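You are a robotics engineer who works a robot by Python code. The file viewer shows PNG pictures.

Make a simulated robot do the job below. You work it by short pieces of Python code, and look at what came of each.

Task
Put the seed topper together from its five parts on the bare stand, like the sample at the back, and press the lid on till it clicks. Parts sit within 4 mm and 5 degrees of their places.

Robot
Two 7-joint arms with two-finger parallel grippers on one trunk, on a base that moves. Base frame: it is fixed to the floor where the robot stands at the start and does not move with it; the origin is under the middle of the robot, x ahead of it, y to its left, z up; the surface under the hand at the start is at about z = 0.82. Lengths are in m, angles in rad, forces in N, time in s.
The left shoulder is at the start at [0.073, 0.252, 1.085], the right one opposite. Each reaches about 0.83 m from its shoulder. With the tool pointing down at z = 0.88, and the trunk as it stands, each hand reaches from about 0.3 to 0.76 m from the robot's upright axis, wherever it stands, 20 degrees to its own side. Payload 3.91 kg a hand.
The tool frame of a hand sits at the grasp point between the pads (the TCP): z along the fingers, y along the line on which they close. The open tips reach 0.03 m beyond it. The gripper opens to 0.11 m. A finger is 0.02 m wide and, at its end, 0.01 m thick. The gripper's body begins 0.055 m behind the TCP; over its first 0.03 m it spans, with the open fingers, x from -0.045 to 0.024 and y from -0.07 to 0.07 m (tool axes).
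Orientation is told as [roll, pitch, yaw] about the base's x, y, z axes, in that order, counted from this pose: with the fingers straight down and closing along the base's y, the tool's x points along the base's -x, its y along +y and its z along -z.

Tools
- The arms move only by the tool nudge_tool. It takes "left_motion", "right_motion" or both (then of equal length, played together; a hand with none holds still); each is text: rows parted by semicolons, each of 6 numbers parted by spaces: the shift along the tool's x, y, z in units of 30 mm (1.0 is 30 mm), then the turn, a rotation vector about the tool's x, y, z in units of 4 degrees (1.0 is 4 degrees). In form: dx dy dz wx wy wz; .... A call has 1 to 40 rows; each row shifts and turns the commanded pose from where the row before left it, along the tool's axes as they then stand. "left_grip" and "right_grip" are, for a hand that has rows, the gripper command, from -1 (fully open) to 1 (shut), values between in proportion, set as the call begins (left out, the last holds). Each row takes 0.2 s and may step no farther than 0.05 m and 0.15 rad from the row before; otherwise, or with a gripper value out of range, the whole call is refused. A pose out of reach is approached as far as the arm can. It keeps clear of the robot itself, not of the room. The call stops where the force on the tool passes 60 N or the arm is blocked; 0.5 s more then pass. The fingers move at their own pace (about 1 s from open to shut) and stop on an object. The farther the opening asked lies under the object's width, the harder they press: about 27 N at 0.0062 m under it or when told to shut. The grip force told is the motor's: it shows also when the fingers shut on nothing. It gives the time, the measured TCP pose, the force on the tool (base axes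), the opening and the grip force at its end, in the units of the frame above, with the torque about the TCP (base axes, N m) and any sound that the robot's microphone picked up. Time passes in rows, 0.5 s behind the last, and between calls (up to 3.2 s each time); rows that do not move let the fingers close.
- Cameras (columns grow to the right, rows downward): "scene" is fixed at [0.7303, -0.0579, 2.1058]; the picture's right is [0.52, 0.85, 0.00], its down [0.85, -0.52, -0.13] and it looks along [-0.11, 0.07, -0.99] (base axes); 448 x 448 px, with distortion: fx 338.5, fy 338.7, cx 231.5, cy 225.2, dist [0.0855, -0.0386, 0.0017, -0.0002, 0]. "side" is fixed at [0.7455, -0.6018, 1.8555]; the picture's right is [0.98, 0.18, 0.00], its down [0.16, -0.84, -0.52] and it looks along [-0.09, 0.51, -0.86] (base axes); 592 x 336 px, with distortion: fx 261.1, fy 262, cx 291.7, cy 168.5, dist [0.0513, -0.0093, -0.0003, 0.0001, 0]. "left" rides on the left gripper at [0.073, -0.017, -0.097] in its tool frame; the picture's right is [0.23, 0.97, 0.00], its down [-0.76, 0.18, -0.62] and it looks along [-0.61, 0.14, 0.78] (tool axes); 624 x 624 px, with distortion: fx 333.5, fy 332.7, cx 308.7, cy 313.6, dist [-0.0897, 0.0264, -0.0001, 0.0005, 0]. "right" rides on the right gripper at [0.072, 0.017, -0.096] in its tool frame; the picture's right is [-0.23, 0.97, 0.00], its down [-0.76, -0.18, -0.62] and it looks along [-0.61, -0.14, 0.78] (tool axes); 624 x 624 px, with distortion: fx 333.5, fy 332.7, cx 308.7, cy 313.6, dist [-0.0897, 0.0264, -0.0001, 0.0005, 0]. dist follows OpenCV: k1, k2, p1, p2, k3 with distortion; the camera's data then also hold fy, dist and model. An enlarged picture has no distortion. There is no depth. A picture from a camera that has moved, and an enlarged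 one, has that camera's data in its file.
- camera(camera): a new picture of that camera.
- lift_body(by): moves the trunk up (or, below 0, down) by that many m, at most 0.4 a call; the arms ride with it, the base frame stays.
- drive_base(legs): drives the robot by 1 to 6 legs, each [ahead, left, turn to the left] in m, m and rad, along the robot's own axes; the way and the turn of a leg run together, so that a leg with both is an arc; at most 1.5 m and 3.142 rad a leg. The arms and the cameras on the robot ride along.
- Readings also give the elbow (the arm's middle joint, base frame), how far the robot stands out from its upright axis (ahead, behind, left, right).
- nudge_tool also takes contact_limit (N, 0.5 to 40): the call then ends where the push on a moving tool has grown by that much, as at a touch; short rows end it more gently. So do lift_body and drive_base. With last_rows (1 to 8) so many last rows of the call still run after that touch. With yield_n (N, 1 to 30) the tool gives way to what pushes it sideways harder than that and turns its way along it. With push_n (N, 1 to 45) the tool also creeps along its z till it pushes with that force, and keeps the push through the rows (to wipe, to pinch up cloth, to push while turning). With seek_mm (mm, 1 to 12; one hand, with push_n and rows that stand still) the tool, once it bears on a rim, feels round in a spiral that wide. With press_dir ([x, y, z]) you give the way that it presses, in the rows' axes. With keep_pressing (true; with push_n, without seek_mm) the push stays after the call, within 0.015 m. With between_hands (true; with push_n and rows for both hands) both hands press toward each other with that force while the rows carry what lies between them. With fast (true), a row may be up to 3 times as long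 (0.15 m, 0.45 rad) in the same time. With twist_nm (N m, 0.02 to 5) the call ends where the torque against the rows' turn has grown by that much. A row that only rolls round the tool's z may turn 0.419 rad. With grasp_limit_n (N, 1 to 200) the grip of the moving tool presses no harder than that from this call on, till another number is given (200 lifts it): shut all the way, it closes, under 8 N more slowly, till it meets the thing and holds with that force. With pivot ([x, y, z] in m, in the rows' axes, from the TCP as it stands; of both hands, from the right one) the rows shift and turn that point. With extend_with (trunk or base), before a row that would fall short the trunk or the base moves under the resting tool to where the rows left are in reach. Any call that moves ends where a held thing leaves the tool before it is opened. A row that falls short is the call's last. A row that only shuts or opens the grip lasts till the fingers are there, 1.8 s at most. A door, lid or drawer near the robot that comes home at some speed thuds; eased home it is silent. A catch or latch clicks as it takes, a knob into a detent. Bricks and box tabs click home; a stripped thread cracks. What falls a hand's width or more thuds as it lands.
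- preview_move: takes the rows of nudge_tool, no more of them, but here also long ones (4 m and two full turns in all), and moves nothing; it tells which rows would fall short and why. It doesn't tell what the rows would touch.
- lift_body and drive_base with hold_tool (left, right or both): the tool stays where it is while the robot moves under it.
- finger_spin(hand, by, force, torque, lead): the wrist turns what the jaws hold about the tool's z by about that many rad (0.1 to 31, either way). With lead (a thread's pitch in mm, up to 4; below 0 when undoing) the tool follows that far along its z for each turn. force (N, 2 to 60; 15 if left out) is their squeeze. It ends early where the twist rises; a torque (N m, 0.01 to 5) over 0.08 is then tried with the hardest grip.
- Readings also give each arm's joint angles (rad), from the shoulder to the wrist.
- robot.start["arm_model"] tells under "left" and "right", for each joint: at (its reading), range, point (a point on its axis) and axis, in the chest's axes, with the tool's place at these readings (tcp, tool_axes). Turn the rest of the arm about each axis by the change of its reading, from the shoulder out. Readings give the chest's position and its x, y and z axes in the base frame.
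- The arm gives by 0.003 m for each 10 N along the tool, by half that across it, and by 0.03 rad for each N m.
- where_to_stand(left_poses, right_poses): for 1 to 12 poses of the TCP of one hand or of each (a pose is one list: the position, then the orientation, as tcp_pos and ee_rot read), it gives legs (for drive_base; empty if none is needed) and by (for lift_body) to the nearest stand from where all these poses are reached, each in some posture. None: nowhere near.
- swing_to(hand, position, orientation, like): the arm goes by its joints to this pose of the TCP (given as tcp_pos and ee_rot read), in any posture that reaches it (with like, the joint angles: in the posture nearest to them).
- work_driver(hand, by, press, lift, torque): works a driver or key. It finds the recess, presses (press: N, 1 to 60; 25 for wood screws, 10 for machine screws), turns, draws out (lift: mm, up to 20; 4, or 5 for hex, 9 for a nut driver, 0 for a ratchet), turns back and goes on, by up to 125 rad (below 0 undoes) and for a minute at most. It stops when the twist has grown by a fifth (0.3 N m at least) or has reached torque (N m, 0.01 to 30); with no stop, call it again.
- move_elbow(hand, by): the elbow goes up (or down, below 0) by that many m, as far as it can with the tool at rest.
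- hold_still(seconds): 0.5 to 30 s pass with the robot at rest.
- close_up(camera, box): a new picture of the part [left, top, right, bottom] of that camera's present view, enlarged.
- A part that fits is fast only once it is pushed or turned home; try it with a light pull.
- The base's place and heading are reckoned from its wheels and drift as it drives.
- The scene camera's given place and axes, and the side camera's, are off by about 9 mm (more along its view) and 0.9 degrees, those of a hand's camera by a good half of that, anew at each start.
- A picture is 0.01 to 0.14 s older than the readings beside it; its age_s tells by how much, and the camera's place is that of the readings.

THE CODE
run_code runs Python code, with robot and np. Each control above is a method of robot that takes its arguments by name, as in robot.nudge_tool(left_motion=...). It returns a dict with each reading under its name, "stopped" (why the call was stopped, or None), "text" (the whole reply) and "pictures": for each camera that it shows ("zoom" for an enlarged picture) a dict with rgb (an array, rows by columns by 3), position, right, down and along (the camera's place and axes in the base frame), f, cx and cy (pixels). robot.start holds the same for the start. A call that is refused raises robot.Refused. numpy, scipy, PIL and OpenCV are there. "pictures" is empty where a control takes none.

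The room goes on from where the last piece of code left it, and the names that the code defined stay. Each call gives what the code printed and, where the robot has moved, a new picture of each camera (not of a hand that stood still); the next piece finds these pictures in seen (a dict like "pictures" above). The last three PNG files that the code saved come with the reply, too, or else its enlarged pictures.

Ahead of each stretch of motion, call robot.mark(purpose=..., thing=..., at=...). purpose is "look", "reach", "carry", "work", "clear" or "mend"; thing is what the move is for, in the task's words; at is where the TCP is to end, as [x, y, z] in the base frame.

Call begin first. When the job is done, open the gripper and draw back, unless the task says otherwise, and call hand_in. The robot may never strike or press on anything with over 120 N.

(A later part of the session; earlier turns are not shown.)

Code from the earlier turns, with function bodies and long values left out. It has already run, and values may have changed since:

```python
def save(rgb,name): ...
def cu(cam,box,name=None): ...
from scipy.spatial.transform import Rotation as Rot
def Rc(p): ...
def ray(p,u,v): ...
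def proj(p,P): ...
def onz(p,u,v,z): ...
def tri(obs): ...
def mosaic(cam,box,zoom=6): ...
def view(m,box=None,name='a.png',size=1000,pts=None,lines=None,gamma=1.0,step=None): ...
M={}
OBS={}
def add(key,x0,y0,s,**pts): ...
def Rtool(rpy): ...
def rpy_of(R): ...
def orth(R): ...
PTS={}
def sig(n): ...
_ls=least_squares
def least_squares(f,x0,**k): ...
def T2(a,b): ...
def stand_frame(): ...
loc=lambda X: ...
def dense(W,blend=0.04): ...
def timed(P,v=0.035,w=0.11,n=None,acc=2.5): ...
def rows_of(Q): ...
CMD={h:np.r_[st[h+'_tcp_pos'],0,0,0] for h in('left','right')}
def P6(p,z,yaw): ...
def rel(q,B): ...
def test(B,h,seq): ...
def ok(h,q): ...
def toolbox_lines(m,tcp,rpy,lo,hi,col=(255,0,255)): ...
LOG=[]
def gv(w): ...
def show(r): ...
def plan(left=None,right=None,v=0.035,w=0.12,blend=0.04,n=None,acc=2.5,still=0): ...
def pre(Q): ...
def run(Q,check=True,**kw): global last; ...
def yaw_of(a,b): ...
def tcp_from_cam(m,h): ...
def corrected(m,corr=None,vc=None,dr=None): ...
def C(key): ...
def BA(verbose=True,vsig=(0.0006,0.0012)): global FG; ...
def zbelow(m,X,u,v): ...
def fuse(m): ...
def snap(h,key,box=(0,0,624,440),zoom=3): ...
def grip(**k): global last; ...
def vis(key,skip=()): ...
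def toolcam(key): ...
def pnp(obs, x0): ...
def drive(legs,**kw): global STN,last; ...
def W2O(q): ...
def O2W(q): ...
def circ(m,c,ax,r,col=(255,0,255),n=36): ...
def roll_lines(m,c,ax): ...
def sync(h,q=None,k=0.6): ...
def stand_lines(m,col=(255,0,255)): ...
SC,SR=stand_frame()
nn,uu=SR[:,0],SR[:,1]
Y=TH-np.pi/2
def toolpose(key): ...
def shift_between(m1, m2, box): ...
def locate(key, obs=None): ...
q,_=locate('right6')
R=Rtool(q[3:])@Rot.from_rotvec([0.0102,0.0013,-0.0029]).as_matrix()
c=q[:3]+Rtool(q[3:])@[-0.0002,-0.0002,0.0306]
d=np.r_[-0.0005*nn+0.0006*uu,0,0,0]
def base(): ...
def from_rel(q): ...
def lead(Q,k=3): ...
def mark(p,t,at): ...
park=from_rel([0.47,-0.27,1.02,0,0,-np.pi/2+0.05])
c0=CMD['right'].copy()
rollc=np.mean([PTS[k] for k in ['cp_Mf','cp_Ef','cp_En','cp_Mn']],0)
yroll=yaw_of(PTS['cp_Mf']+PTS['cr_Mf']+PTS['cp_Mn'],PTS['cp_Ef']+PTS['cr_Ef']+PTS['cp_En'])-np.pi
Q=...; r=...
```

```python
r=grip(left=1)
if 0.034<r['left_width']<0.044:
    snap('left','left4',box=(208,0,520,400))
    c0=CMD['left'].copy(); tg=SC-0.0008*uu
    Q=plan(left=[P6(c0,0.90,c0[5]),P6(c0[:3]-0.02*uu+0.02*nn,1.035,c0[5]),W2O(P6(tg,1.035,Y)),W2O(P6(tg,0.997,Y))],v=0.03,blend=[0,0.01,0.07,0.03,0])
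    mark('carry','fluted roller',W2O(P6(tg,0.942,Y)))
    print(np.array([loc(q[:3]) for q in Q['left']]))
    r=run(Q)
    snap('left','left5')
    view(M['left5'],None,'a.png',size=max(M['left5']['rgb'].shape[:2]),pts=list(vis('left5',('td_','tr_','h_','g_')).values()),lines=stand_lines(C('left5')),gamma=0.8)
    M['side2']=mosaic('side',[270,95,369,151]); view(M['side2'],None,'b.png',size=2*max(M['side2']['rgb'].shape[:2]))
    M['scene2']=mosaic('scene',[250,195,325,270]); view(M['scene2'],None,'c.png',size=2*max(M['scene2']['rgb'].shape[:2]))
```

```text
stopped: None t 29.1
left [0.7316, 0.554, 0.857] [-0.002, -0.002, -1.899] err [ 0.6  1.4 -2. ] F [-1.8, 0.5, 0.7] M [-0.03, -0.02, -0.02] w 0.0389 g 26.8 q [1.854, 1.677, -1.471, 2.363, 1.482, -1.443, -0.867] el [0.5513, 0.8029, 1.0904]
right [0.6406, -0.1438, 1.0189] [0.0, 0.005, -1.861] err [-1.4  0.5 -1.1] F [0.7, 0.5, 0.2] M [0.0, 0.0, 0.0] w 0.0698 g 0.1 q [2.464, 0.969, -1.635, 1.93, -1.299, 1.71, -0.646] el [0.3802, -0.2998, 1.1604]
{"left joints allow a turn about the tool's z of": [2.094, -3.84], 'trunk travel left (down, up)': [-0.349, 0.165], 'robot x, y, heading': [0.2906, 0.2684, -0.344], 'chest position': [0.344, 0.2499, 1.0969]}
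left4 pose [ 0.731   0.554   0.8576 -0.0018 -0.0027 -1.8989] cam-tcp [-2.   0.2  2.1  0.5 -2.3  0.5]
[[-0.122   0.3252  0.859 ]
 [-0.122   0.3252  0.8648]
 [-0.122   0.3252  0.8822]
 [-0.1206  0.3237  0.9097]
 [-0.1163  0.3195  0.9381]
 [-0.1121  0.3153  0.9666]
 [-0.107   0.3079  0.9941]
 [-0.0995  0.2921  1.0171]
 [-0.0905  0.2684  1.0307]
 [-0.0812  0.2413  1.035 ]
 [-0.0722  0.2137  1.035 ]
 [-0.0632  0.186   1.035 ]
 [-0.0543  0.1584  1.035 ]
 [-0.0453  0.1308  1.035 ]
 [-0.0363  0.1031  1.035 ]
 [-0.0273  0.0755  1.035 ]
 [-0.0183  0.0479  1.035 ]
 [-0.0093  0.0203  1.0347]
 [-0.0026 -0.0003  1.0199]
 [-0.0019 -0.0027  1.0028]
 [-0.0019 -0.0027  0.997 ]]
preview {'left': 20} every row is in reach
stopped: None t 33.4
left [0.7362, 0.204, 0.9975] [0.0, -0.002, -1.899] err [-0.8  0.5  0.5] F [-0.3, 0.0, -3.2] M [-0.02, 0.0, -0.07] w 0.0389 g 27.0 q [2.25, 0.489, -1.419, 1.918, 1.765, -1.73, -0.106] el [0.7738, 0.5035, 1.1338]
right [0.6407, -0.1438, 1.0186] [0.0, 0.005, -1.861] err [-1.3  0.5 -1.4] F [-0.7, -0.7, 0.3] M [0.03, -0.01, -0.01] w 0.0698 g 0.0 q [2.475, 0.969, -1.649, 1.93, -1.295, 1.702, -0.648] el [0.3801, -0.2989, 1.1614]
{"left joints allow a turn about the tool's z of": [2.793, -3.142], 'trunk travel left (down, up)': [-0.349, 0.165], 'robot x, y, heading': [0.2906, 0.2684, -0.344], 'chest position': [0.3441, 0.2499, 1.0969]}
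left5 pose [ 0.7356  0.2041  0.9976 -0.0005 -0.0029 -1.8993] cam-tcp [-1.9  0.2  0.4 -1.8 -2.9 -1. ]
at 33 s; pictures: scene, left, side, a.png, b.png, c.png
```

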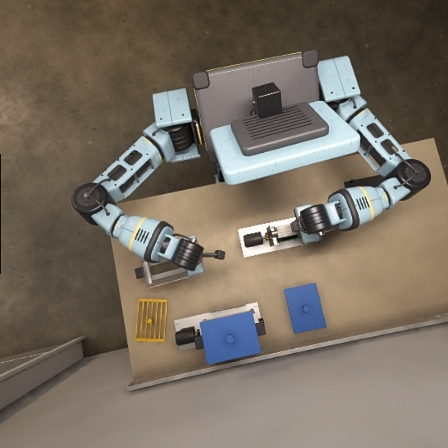

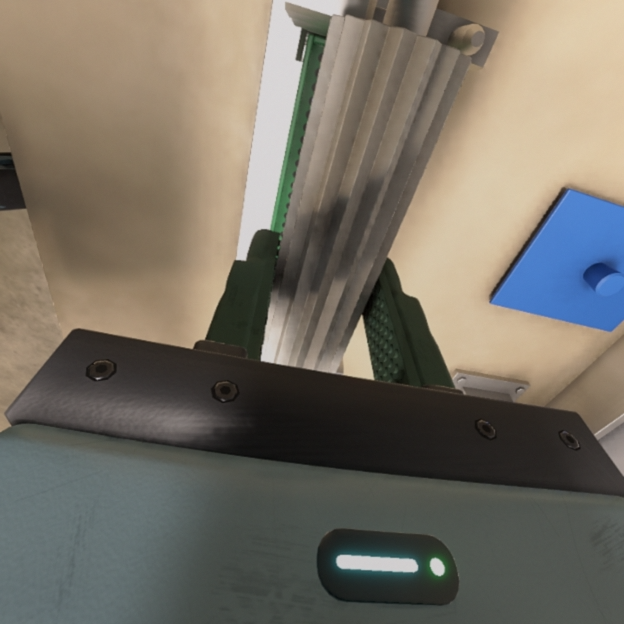

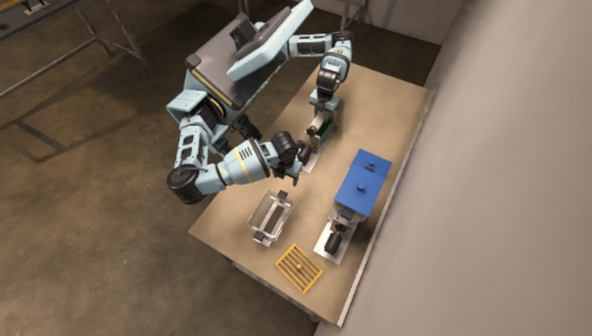

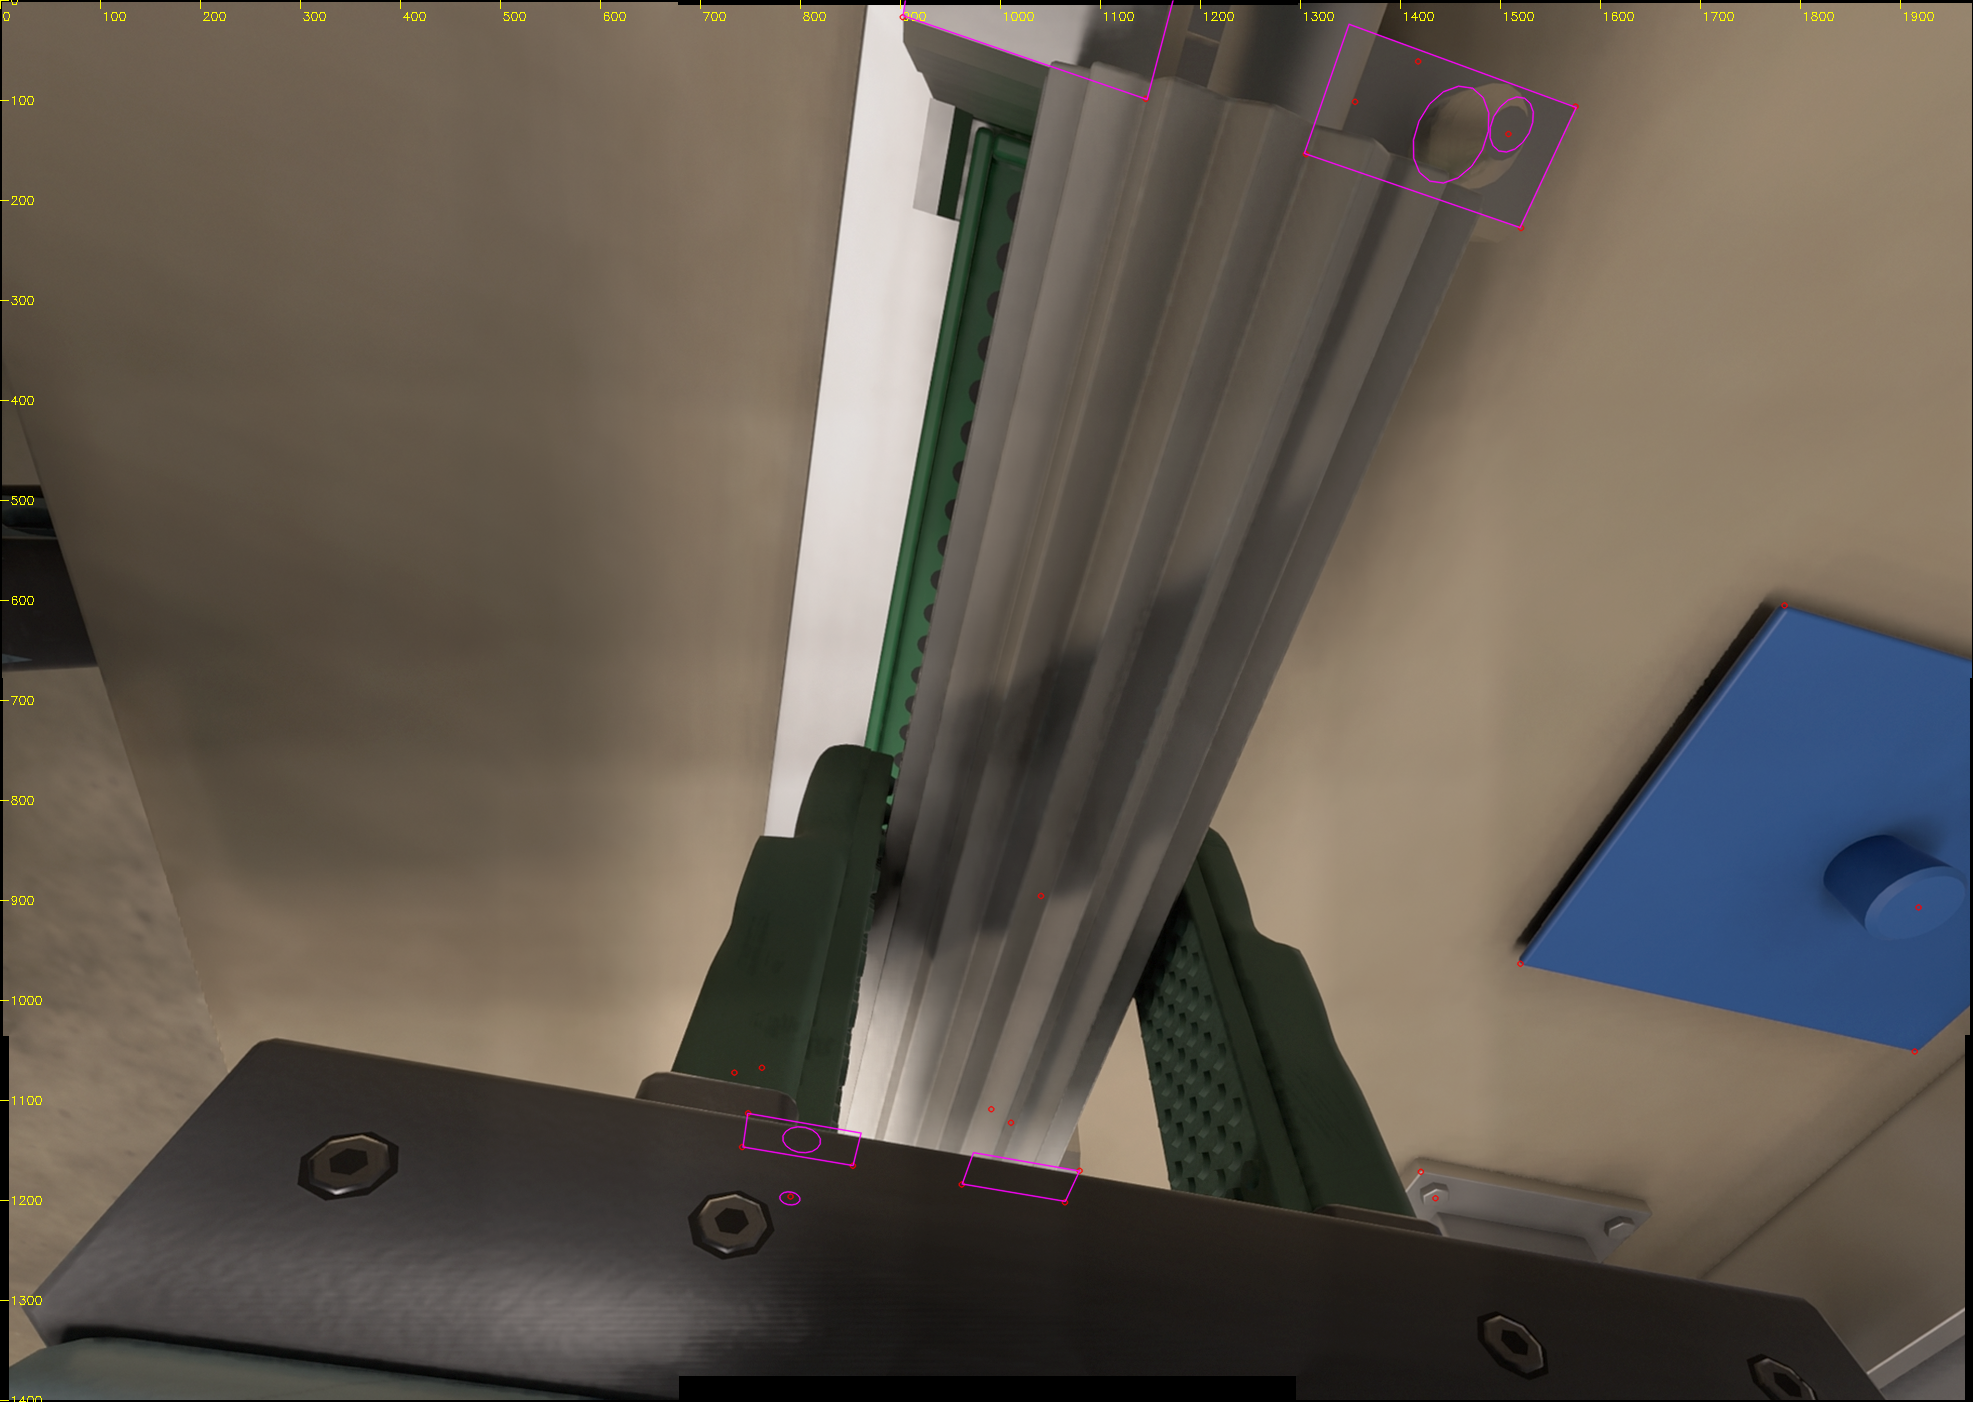

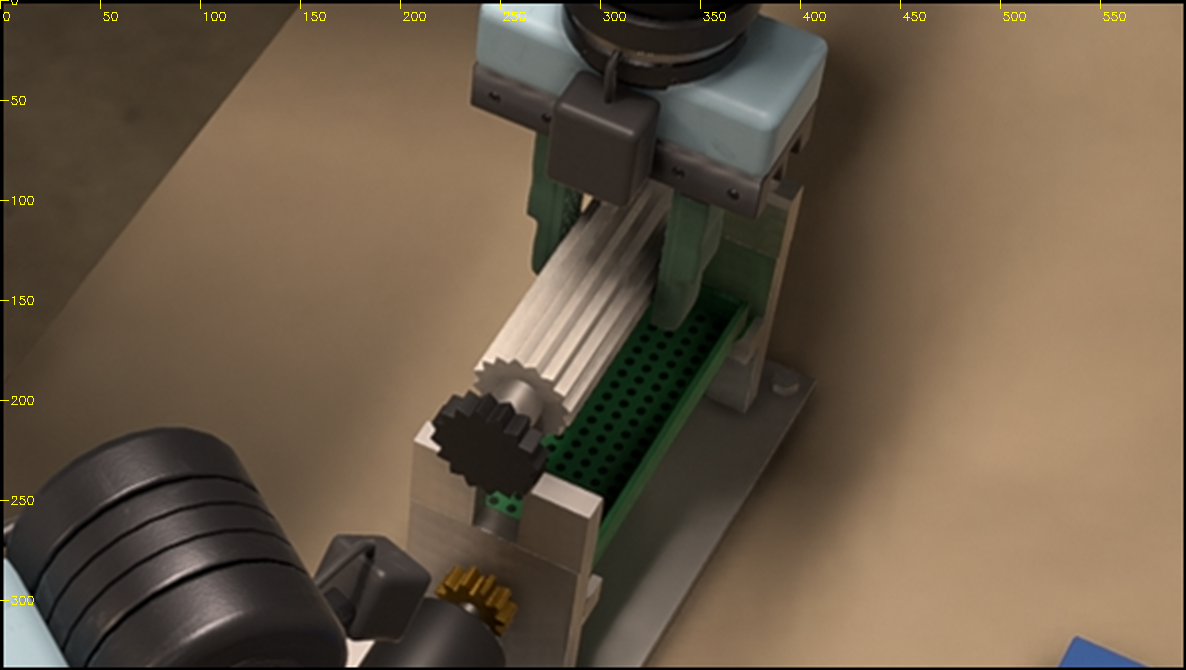

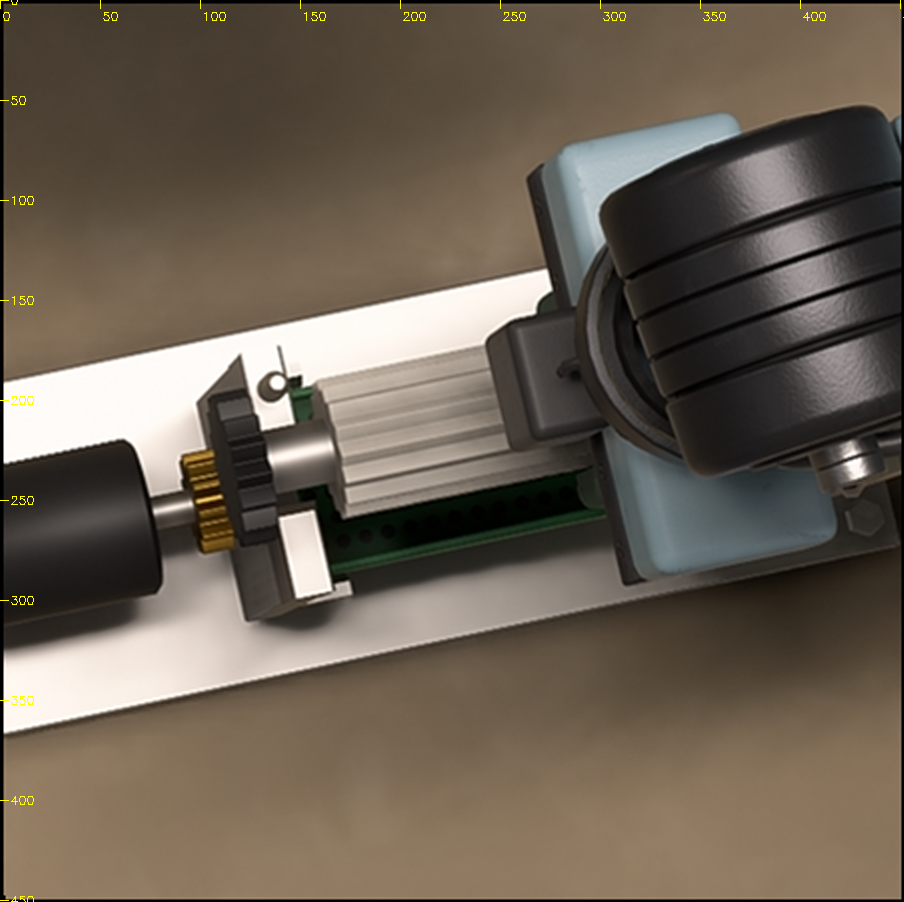

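```python
add('left5',0,0,1,uE_n_in=(903,17),uE_f_in=(1522,229),uE_f_out=(1576,108),pinE=(1509,134),l_En=(1783,605),l_Mn=(1520,963),l_Mf=(1916,1052),l_knob=(1918.5,906),sb_En=(1436,1200),spl_En=(1421,1173))
add('left3',0,0,1,cr_Ef=(1196,113),cp_Ef=(1119,489),cp_En=(564,164))
BA()
SC,SR=stand_frame(); TH=np.arctan2(SR[1,0],SR[0,0]); nn,uu=SR[:,0],SR[:,1]; Y=TH-np.pi/2; print(SC,TH)
rollc=np.mean([PTS[k] for k in ['cp_Mf','cp_Ef','cp_En','cp_Mn']],0)
q3=toolpose('left3'); rin=(np.r_[rollc[:2],0.8437]-q3[:3])@Rtool(q3[3:]); print('roller in tool',rin)
q,m5=locate('left5'); R=Rtool(q[3:]); rin2=np.array([0.0005,0,rin[2]])
rc=q[:3]+R@rin2; ax=R[:,0]
print(loc(rc-0.088*ax)*1000,loc(rc+0.088*ax)*1000)
def sil(m,c,ax,r,a0,a1,col=(0,255,255)):
    out=[]; v=m['position']-c; v-=ax*(v@ax); d=np.linalg.norm(v); e1=v/d; e2=np.cross(ax,e1); al=np.arccos(r/d)
    for s in(-1,1):
        o=r*(np.cos(al)*e1+s*np.sin(al)*e2); out.append((proj(m,c+o+a0*ax),proj(m,c+o+a1*ax),col))
    return out
def rl(m): return roll_lines(m,rc,ax)+sil(m,rc,ax,0.02,-0.08,0.08)+sil(m,rc,ax,0.009,-0.1,-0.08)+sil(m,rc,ax,0.0063,0.08,0.1)
view(M['left5'],[700,0,1650,1250],'a.png',size=1250,lines=rl(m5),gamma=0.8)
view(M['side2'],[180,60,420,300],'b.png',size=960,lines=rl(C('side2')),gamma=0.7)
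view(M['scene2'],[70,140,300,320],'c.png',size=920,lines=rl(C('scene2')),gamma=0.7)
```

```text
scene [ -3.   -3.2  -6.  -11.9   1.7  -6.5] sd [1.7 1.6 2.2 1.1 1.2 1.6]
side [-3.7 -1.  -4.9 -1.  10.  -3.1] sd [1.5 1.6 2.  1.1 1.3 1.5]
left [ -5.3   2.6   0.    3.2  -0.7 -11.5] sd [0.3 0.7 1.2 1.6 1.3 1.5]
right [ -4.4  -7.4 -12.4   5.7  -2.2   0.6] sd [0.3 0.7 1.1 1.  1.3 1.3]
left0 [ 0.15  0.08  0.1   0.05 -0.39  0.28]
left1 [-0.1   0.03 -0.16  0.12  0.36 -0.01]
left2 [-0.1   0.01  0.11 -0.17  0.03 -0.11]
left3 [ 0.24 -0.11  0.08 -0.06 -0.11  0.04]
left5 [-0.21 -0.01 -0.23  0.44 -0.11 -0.1 ]
right0 [-0.13 -0.08 -0.35  0.76  0.48 -0.16]
right1 [ 0.13 -0.03  1.12 -0.24 -0.11 -0.31]
right3 [-0.    0.02  0.14  0.02  0.21  0.14]
right4 [-0.18 -0.38  0.   -0.42 -0.08 -0.31]
right5 [-0.07  0.27 -0.15 -0.41  0.02  1.17]
right6 [ 0.32  0.2  -0.43  1.09  0.76 -0.36]
drift {1: array([ 2.4,  1.4, -1.2])} finger [0.0096 0.0553 0.0301] sd pinM [0.677  0.7575 1.2832]
left0 rms 1.40 []
left1 rms 0.58 []
left2 rms 0.92 []
left3 rms 0.49 []
left5 rms 0.64 []
right0 rms 0.71 []
right1 rms 0.38 []
right3 rms 0.75 []
right4 rms 0.93 []
right5 rms 0.61 []
right6 rms 0.61 []
scene0 rms 0.44 []
side0 rms 0.50 []
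[0.7395 0.2055 0.    ] -0.33371812449172494
roller in tool [ 0.0009 -0.0013  0.0138]
locate rms 0.34 vs reading [-0.2  0.  -0.3  0.1  0.5 -0.2]
[ -1.3296 -88.1638 983.7577] [ -2.0119  87.8344 983.347 ]
at 33 s; pictures: a.png, b.png, c.png
```

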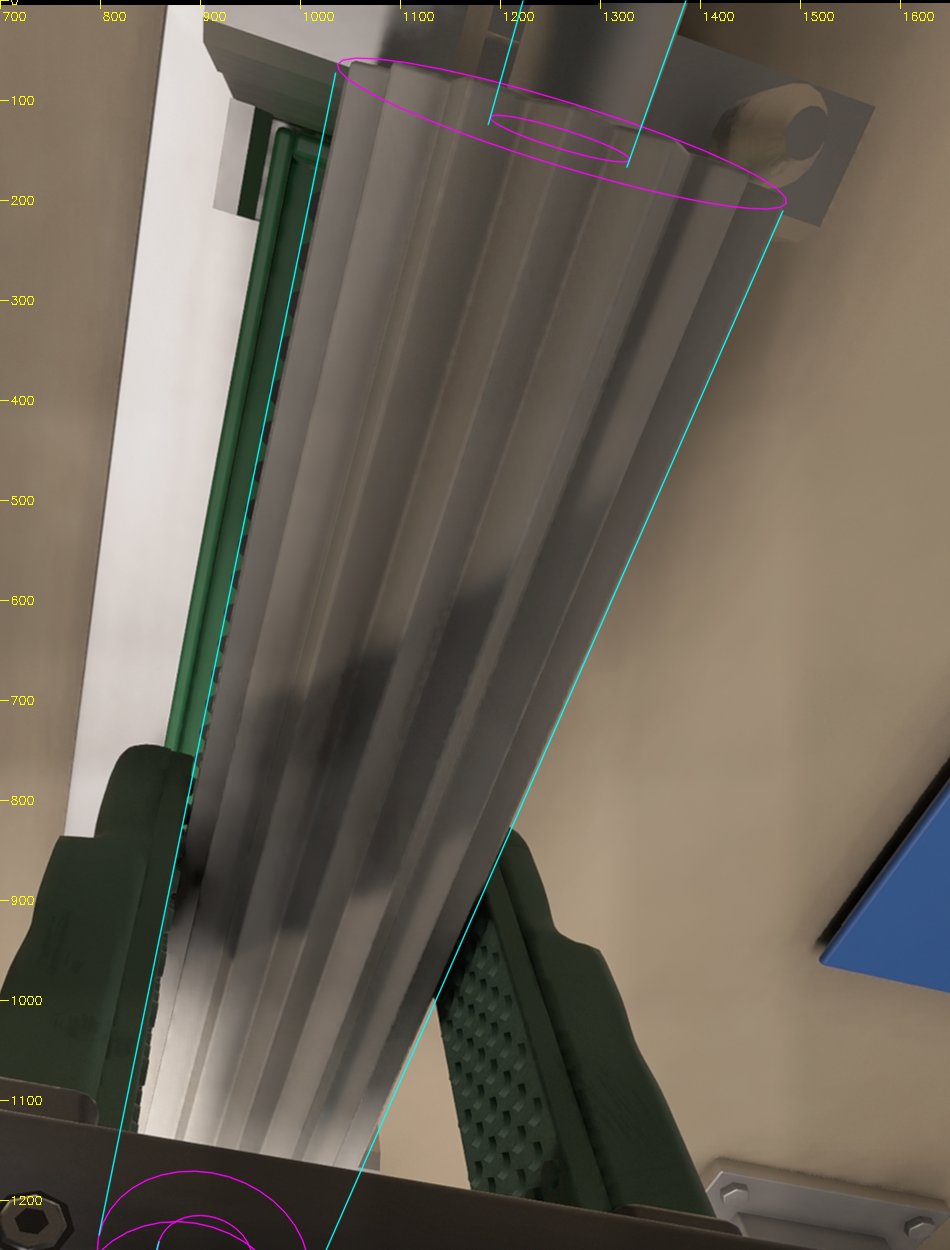

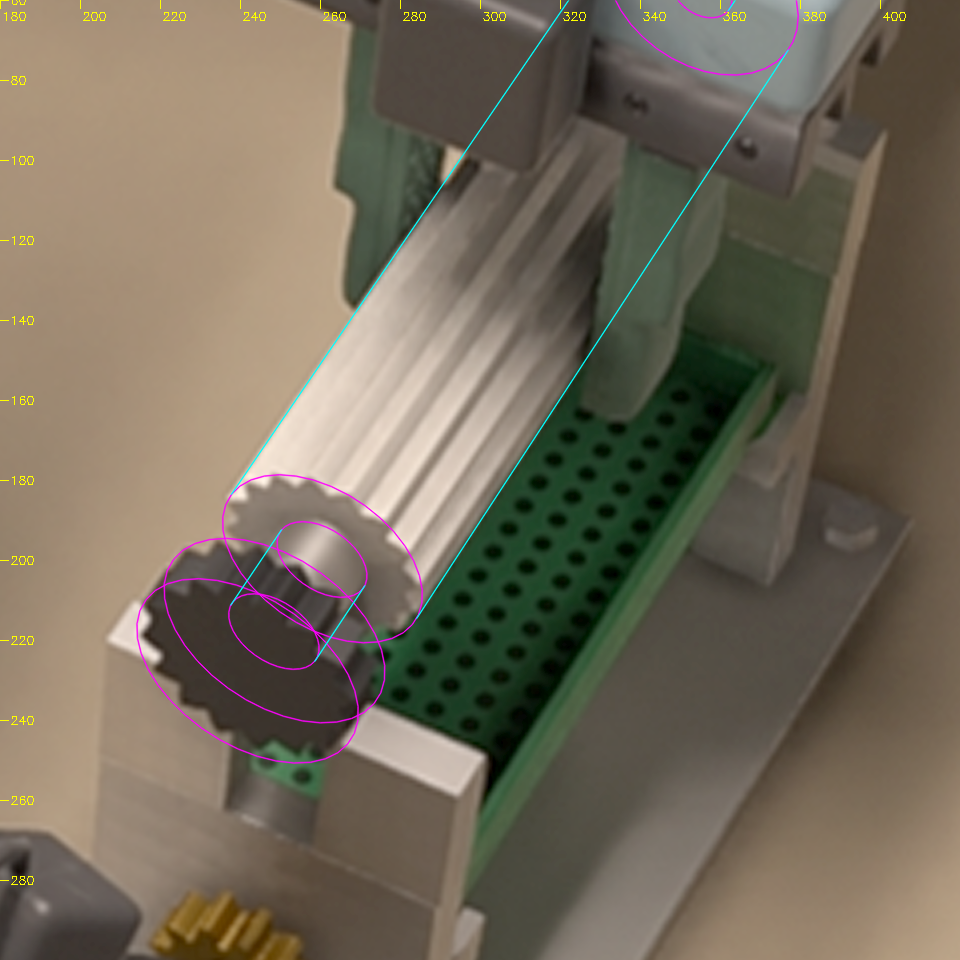

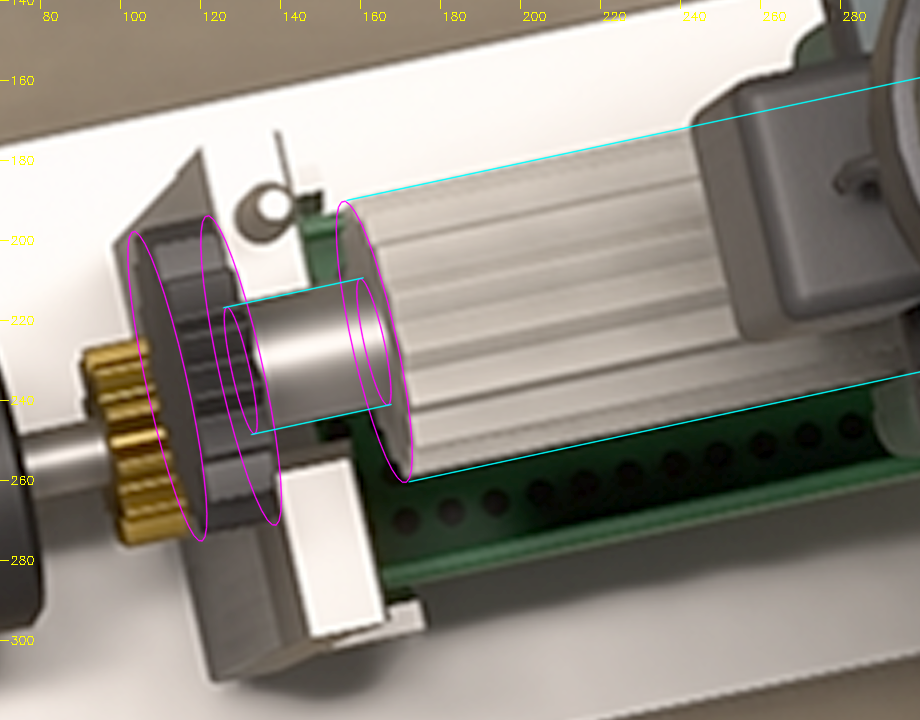

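```python
c0=CMD['left'].copy(); d=np.r_[0.0014*nn,0,0,-0.003]
Q=plan(left=[c0+d+[0,0,-0.012,0,0,0],c0+d+[0,0,-0.058,0,0,0]],v=0.004,blend=0.004,acc=1)
r=run(Q,contact_limit=6)
M['side3']=mosaic('side',[270,95,369,151]); M['scene3']=mosaic('scene',[250,195,325,270])
q=O2W(np.r_[r['left_tcp_pos'],r['left_ee_rot']]); R=Rtool(q[3:]); rc=q[:3]+R@rin2; ax=R[:,0]; print(loc(rc-0.088*ax)*1000,loc(rc+0.088*ax)*1000)
view(M['side3'],[180,100,420,335],'b.png',size=960,lines=rl(C('side3')),gamma=0.7)
view(M['scene3'],[70,140,300,320],'c.png',size=920,lines=rl(C('scene3')),gamma=0.7)
```

```text
preview {'left': 16} every row is in reach
stopped: stopped in row 7 (left hand): the force on the tool changed by as much as was asked; the commanded pose now lies on the row's line, as far along as the tool got t 35.3
left [0.7364, 0.2031, 0.9802] [0.001, -0.003, -1.908] err [0. 0. 0.] F [-0.1, -0.1, -3.4] M [-0.01, 0.01, 0.04] w 0.0389 g 26.7 q [2.227, 0.501, -1.452, 1.934, 1.733, -1.696, -0.119] el [0.7751, 0.5087, 1.1273]
right [0.6406, -0.1439, 1.0186] [0.0, 0.007, -1.861] err [-1.4  0.4 -1.4] F [0.6, 0.2, 0.1] M [0.06, 0.06, 0.02] w 0.0698 g 0.1 q [2.471, 0.969, -1.653, 1.932, -1.297, 1.7, -0.648] el [0.3805, -0.3002, 1.1631]
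{"left joints allow a turn about the tool's z of": [2.793, -3.142], 'trunk travel left (down, up)': [-0.351, 0.163], 'robot x, y, heading': [0.2906, 0.2684, -0.344], 'chest position': [0.3438, 0.2522, 1.0965], 'stopped in row 7 (left hand)': "the force on the tool changed by as much as was asked; the commanded pose now lies on the row's line, as far along as the tool got"}
[ -0.7814 -88.7942 966.6527] [  0.0362  87.2031 966.1247]
at 35 s; pictures: scene, left, side, b.png, c.png
```

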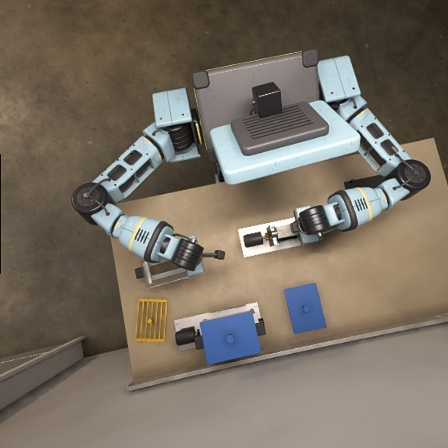

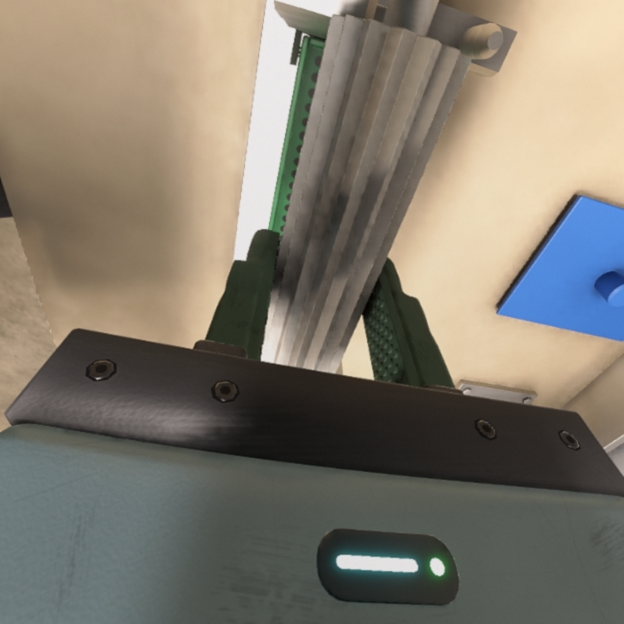

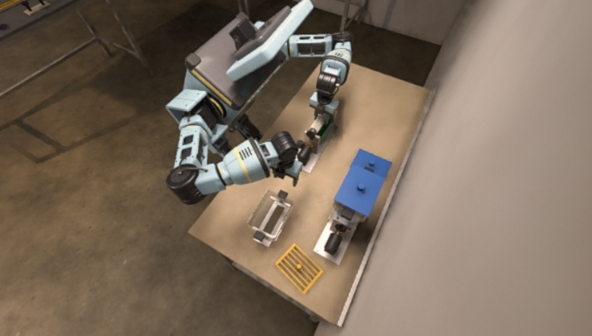

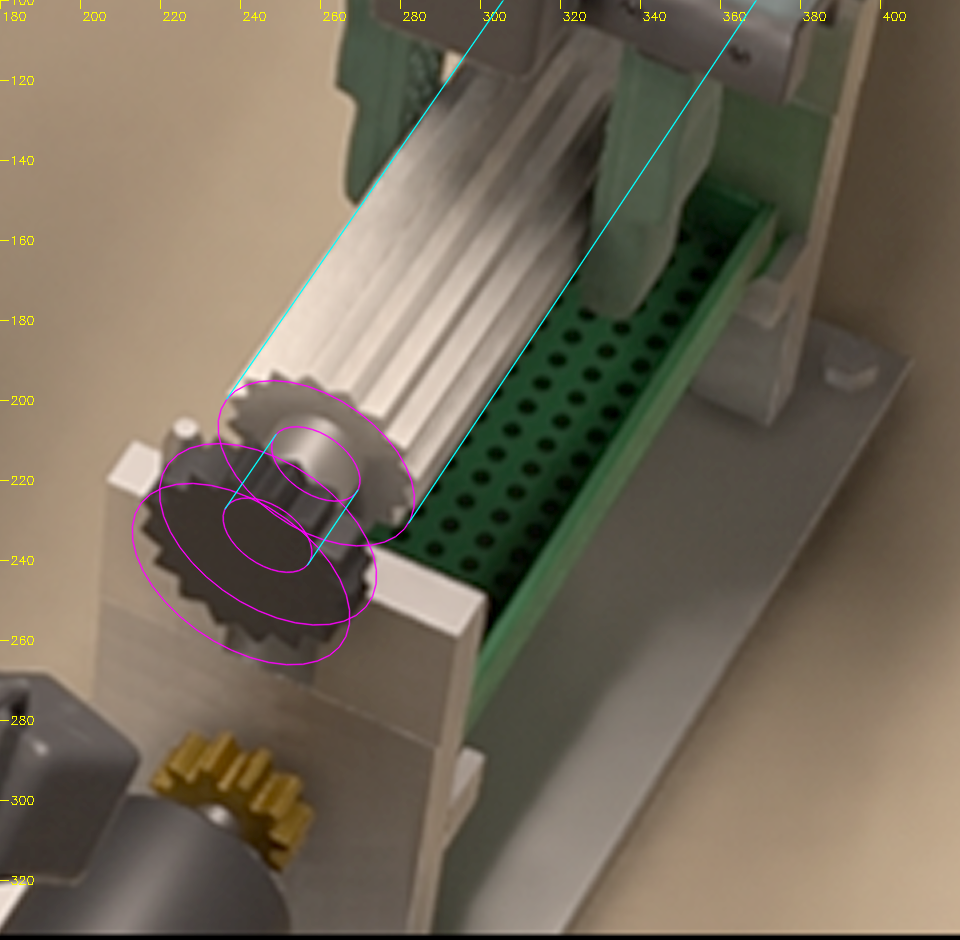

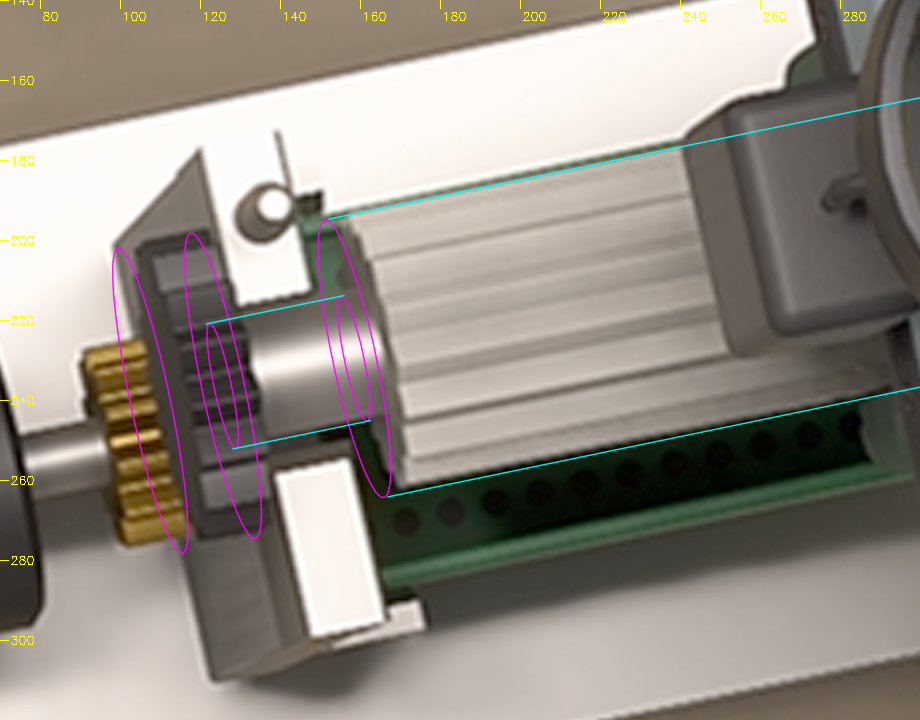

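```python
snap('left','left6',box=(208,0,624,416))
view(M['left6'],None,'a.png',size=max(M['left6']['rgb'].shape[:2]),pts=list(vis('left6',('td_','tr_','h_','g_')).values()),gamma=0.8)
M['scene4']=mosaic('scene',[250,195,325,270])
view(M['scene4'],[70,140,300,320],'c.png',size=920,lines=rl(C('scene4')),gamma=0.7)
print(M['left6']['cx'],M['left5']['cx'],M['left6']['cy'],M['left5']['cy'],shift_between(M['left5'],M['left6'],[1060,70,1160,110]))
```

```text
left6 pose [ 0.7365  0.2038  0.9803 -0.0002 -0.0031 -1.9082] cam-tcp [ 0.3  2.5  0.4 -3.9 -0.4 -0.6]
327.0 978.0 993.0 994.0 (np.float64(1.0), np.float64(-3.0), 0.8677518367767334)
at 35 s; pictures: a.png, c.png
```

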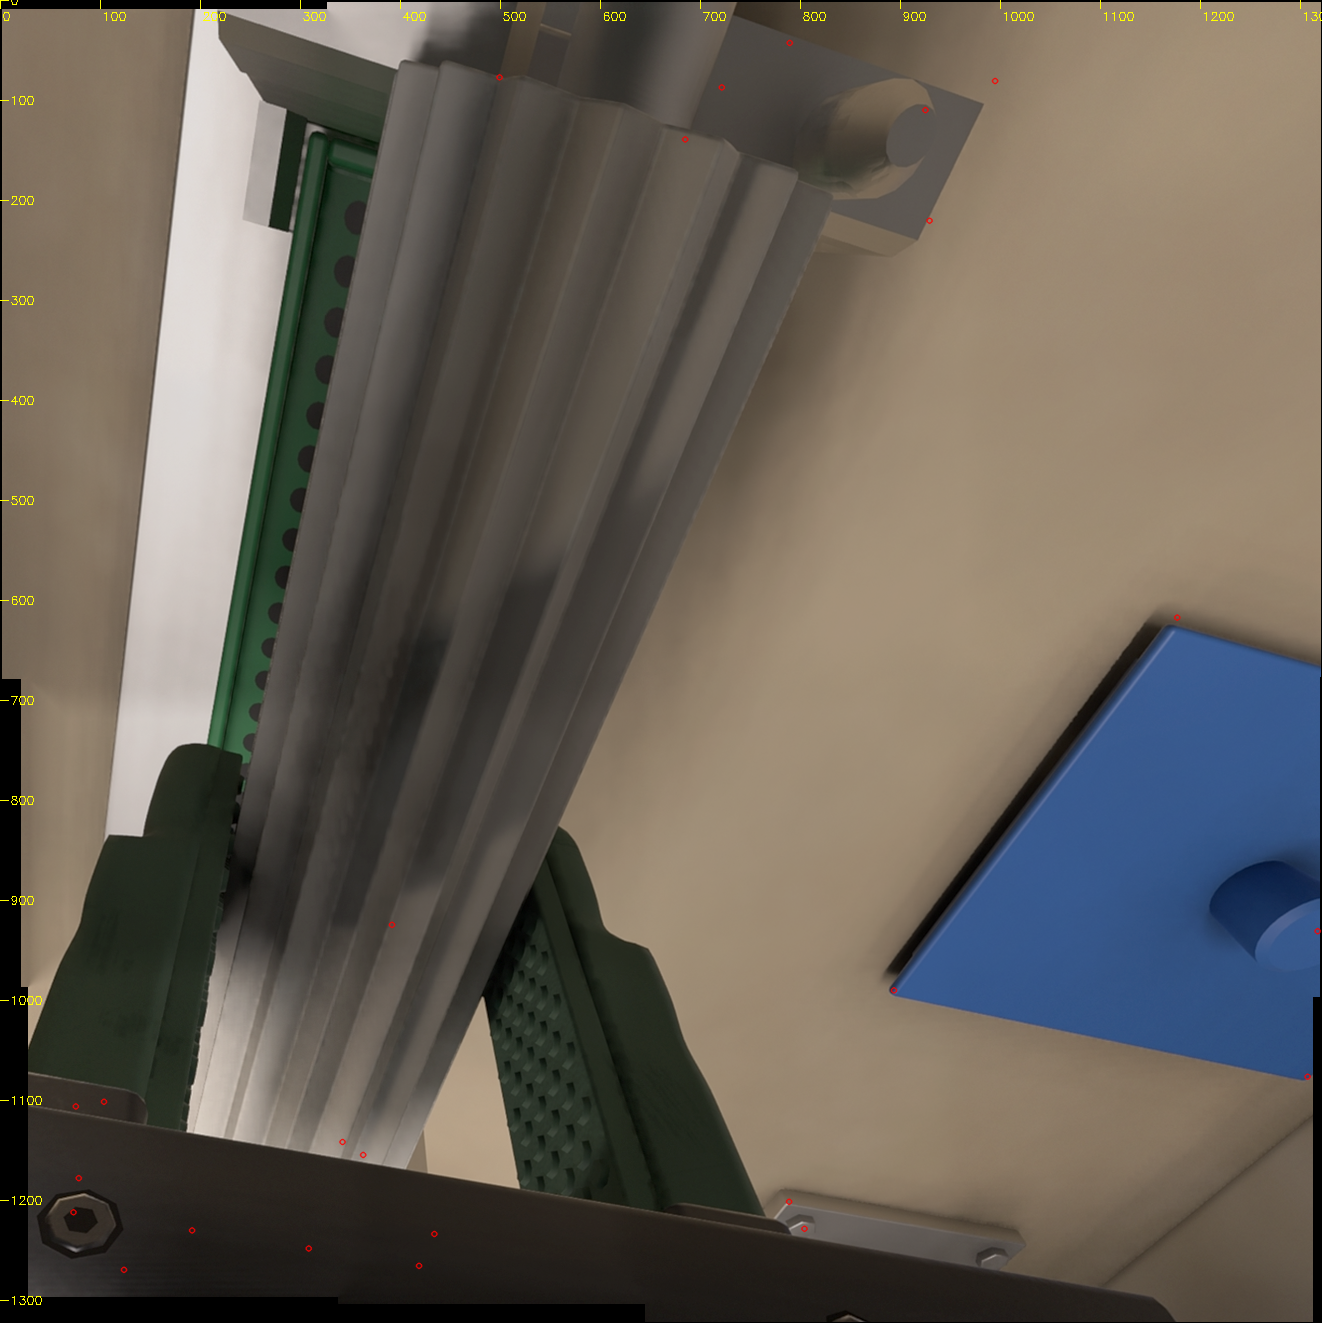

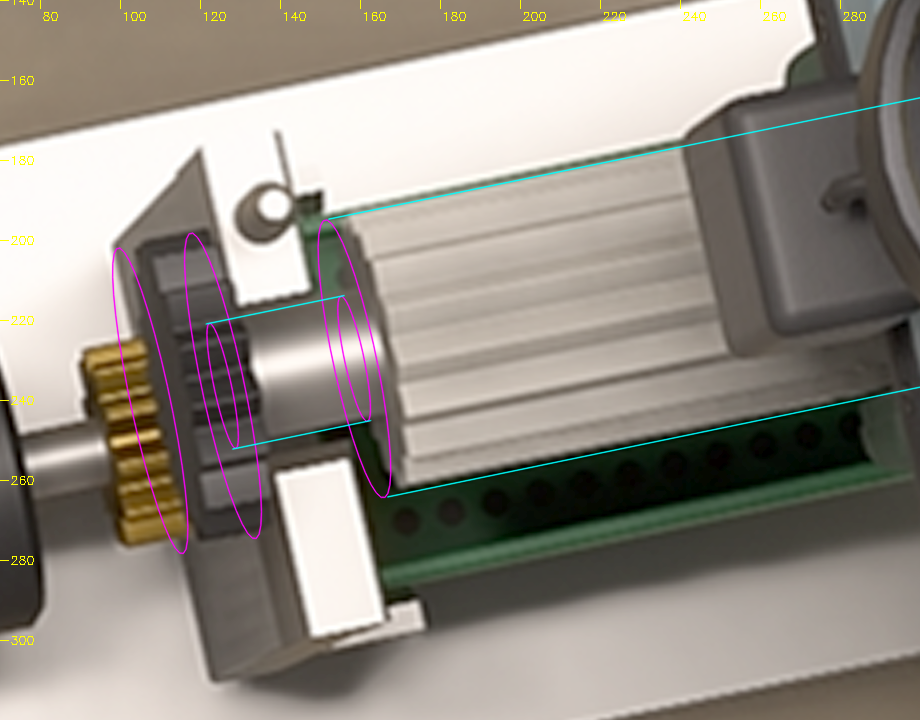

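```python
ob=dict(uE_f_in=(918,239),uE_f_out=(983,104),pinE=(910,136),l_En=(1169,623),l_Mn=(890,994),l_Mf=(1304,1080),spl_En=(786,1203),sb_En=(802,1229),uE_n_in=(219,9))
q,m6=locate('left6',ob); R=Rtool(q[3:]); rc=q[:3]+R@rin2; ax=R[:,0]; print(q,loc(rc-0.088*ax)*1000,loc(rc+0.088*ax)*1000)
AM=robot.start['arm_model']
def FK(h,rd):
    a=AM[h]; T=np.eye(4)
    for qi,q0,p,w in zip(rd[h+'_joint angles'],a['at'],a['point'],a['axis']):
        w=np.array(w)/np.linalg.norm(w); Rj=Rot.from_rotvec(w*(qi-q0)).as_matrix(); J=np.eye(4); J[:3,:3]=Rj; J[:3,3]=p-Rj@p; T=T@J
    p=T[:3,:3]@a['tcp']+T[:3,3]; return np.array(rd['chest position'])+np.array(rd['chest axes']).T@p
for rd in LOG[-9:]: print(rd['clock'],rd['chest position'],np.array(rd['chest axes'])[1],[np.round((FK(h,rd)-rd[h+'_tcp_pos'])*1000,1) for h in('left','right')])
```

```text
locate rms 0.63 vs reading [ 0.4  1.5  0.7 -0.8  0.7  0.4]
[ 0.7392  0.2067  0.9811 -0.0009 -0.0024 -1.9089] [ -1.0812 -86.5375 967.4581] [ -0.3075  89.4603 967.0334]
13.6 [0.3457, 0.2516, 1.0958] [ 0.3322  0.9432 -0.0006] [array([ 0.2,  0.5, -0.1]), array([ 0.3, -0.7,  0.1])]
15.7 [0.344, 0.25, 1.0968] [ 0.3318  0.9434 -0.0001] [array([-0. , -0.7,  2. ]), array([-0.5, -1.6,  1.3])]
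19.7 [0.344, 0.2499, 1.0968] [0.3318 0.9434 0.    ] [array([ 0.1, -0.8,  1.9]), array([ 0.7, -0.6,  0.3])]
21.9 [0.3439, 0.2499, 1.0968] [0.3318 0.9434 0.    ] [array([ 0.1, -0.8,  2. ]), array([ 0.5, -1.8,  0.5])]
26.3 [0.3439, 0.2498, 1.0969] [0.3318 0.9434 0.0001] [array([-0.1, -0.2,  2. ]), array([ 0.9, -1.8,  1.9])]
28.3 [0.3439, 0.2499, 1.0969] [0.3318 0.9434 0.    ] [array([-0.1, -1.4,  2.1]), array([ 0.9, -1.7,  1.9])]
29.1 [0.344, 0.2499, 1.0969] [0.3318 0.9434 0.    ] [array([ 0.5, -1.4,  2.5]), array([ 0.9, -1.8,  1.9])]
33.4 [0.3441, 0.2499, 1.0969] [ 0.3318  0.9434 -0.0001] [array([-0.1, -1.7,  2. ]), array([ 1.1, -1.7,  2.2])]
35.3 [0.3438, 0.2522, 1.0965] [0.3318 0.9434 0.    ] [array([ 1.5,  3. , -0. ]), array([ 0.6,  0.7, -0.5])]
at 35 s; pictures: none, as the robot has not moved
```

```python
CMD['left'][:3]=W2O(q)[:3]
c0=CMD['left'].copy(); d=np.r_[0.0006*nn-0.0018*uu,0,0,0]
Q=plan(left=[c0+d+[0,0,-0.003,0,0,0],c0+d+[0,0,-0.042,0,0,0]],v=0.003,blend=0.001,acc=1)
r=run(Q,contact_limit=6)
M['side3']=mosaic('side',[270,95,369,151]); M['scene3']=mosaic('scene',[250,195,325,270]); snap('left','left7',box=(208,0,624,416))
q=O2W(M['left7']['q']); R=Rtool(q[3:]); rc=q[:3]+R@rin2; ax=R[:,0]; print(loc(rc-0.088*ax)*1000,loc(rc+0.088*ax)*1000,(FK('left',r)-r['left_tcp_pos'])*1000)
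view(M['left7'],None,'a.png',size=max(M['left7']['rgb'].shape[:2]),pts=list(vis('left7',('td_','tr_','h_','g_')).values()),gamma=0.8)
view(M['side3'],[180,100,420,335],'b.png',size=960,lines=rl(C('side3')),gamma=0.7)
view(M['scene3'],[70,140,300,320],'c.png',size=920,lines=rl(C('scene3')),gamma=0.7)
```

```text
preview {'left': 16} every row is in reach
stopped: stopped in row 16 (left hand): the force on the tool changed by as much as was asked; the commanded pose now lies on the row's line, as far along as the tool got t 39.2
left [0.7363, 0.2029, 0.942] [0.001, -0.003, -1.906] err [0. 0. 0.] F [-0.2, -0.1, -2.4] M [0.08, -0.01, 0.04] w 0.0389 g 26.7 q [2.159, 0.501, -1.491, 1.953, 1.653, -1.649, -0.11] el [0.7748, 0.5094, 1.1048]
right [0.6405, -0.1438, 1.0186] [0.0, 0.005, -1.861] err [-1.5  0.5 -1.4] F [0.1, 0.9, -0.6] M [0.02, 0.0, -0.01] w 0.0698 g 0.1 q [2.471, 0.969, -1.653, 1.932, -1.297, 1.7, -0.648] el [0.3821, -0.3012, 1.162]
{"left joints allow a turn about the tool's z of": [2.793, -3.142], 'trunk travel left (down, up)': [-0.351, 0.163], 'robot x, y, heading': [0.2906, 0.2684, -0.344], 'chest position': [0.3437, 0.2523, 1.0965], 'stopped in row 16 (left hand)': "the force on the tool changed by as much as was asked; the commanded pose now lies on the row's line, as far along as the tool got"}
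left7 pose [ 0.7362  0.2031  0.9424 -0.0004 -0.0028 -1.9064] cam-tcp [-0.3  0.7  1.3 -4.7  0.7 -1.4]
[ -0.8366 -88.8433 928.8238] [ -0.2996  87.1552 928.3351] [ 0.9349  0.7811 -0.2093]
at 39 s; pictures: scene, left, side, a.png, b.png, c.png
```

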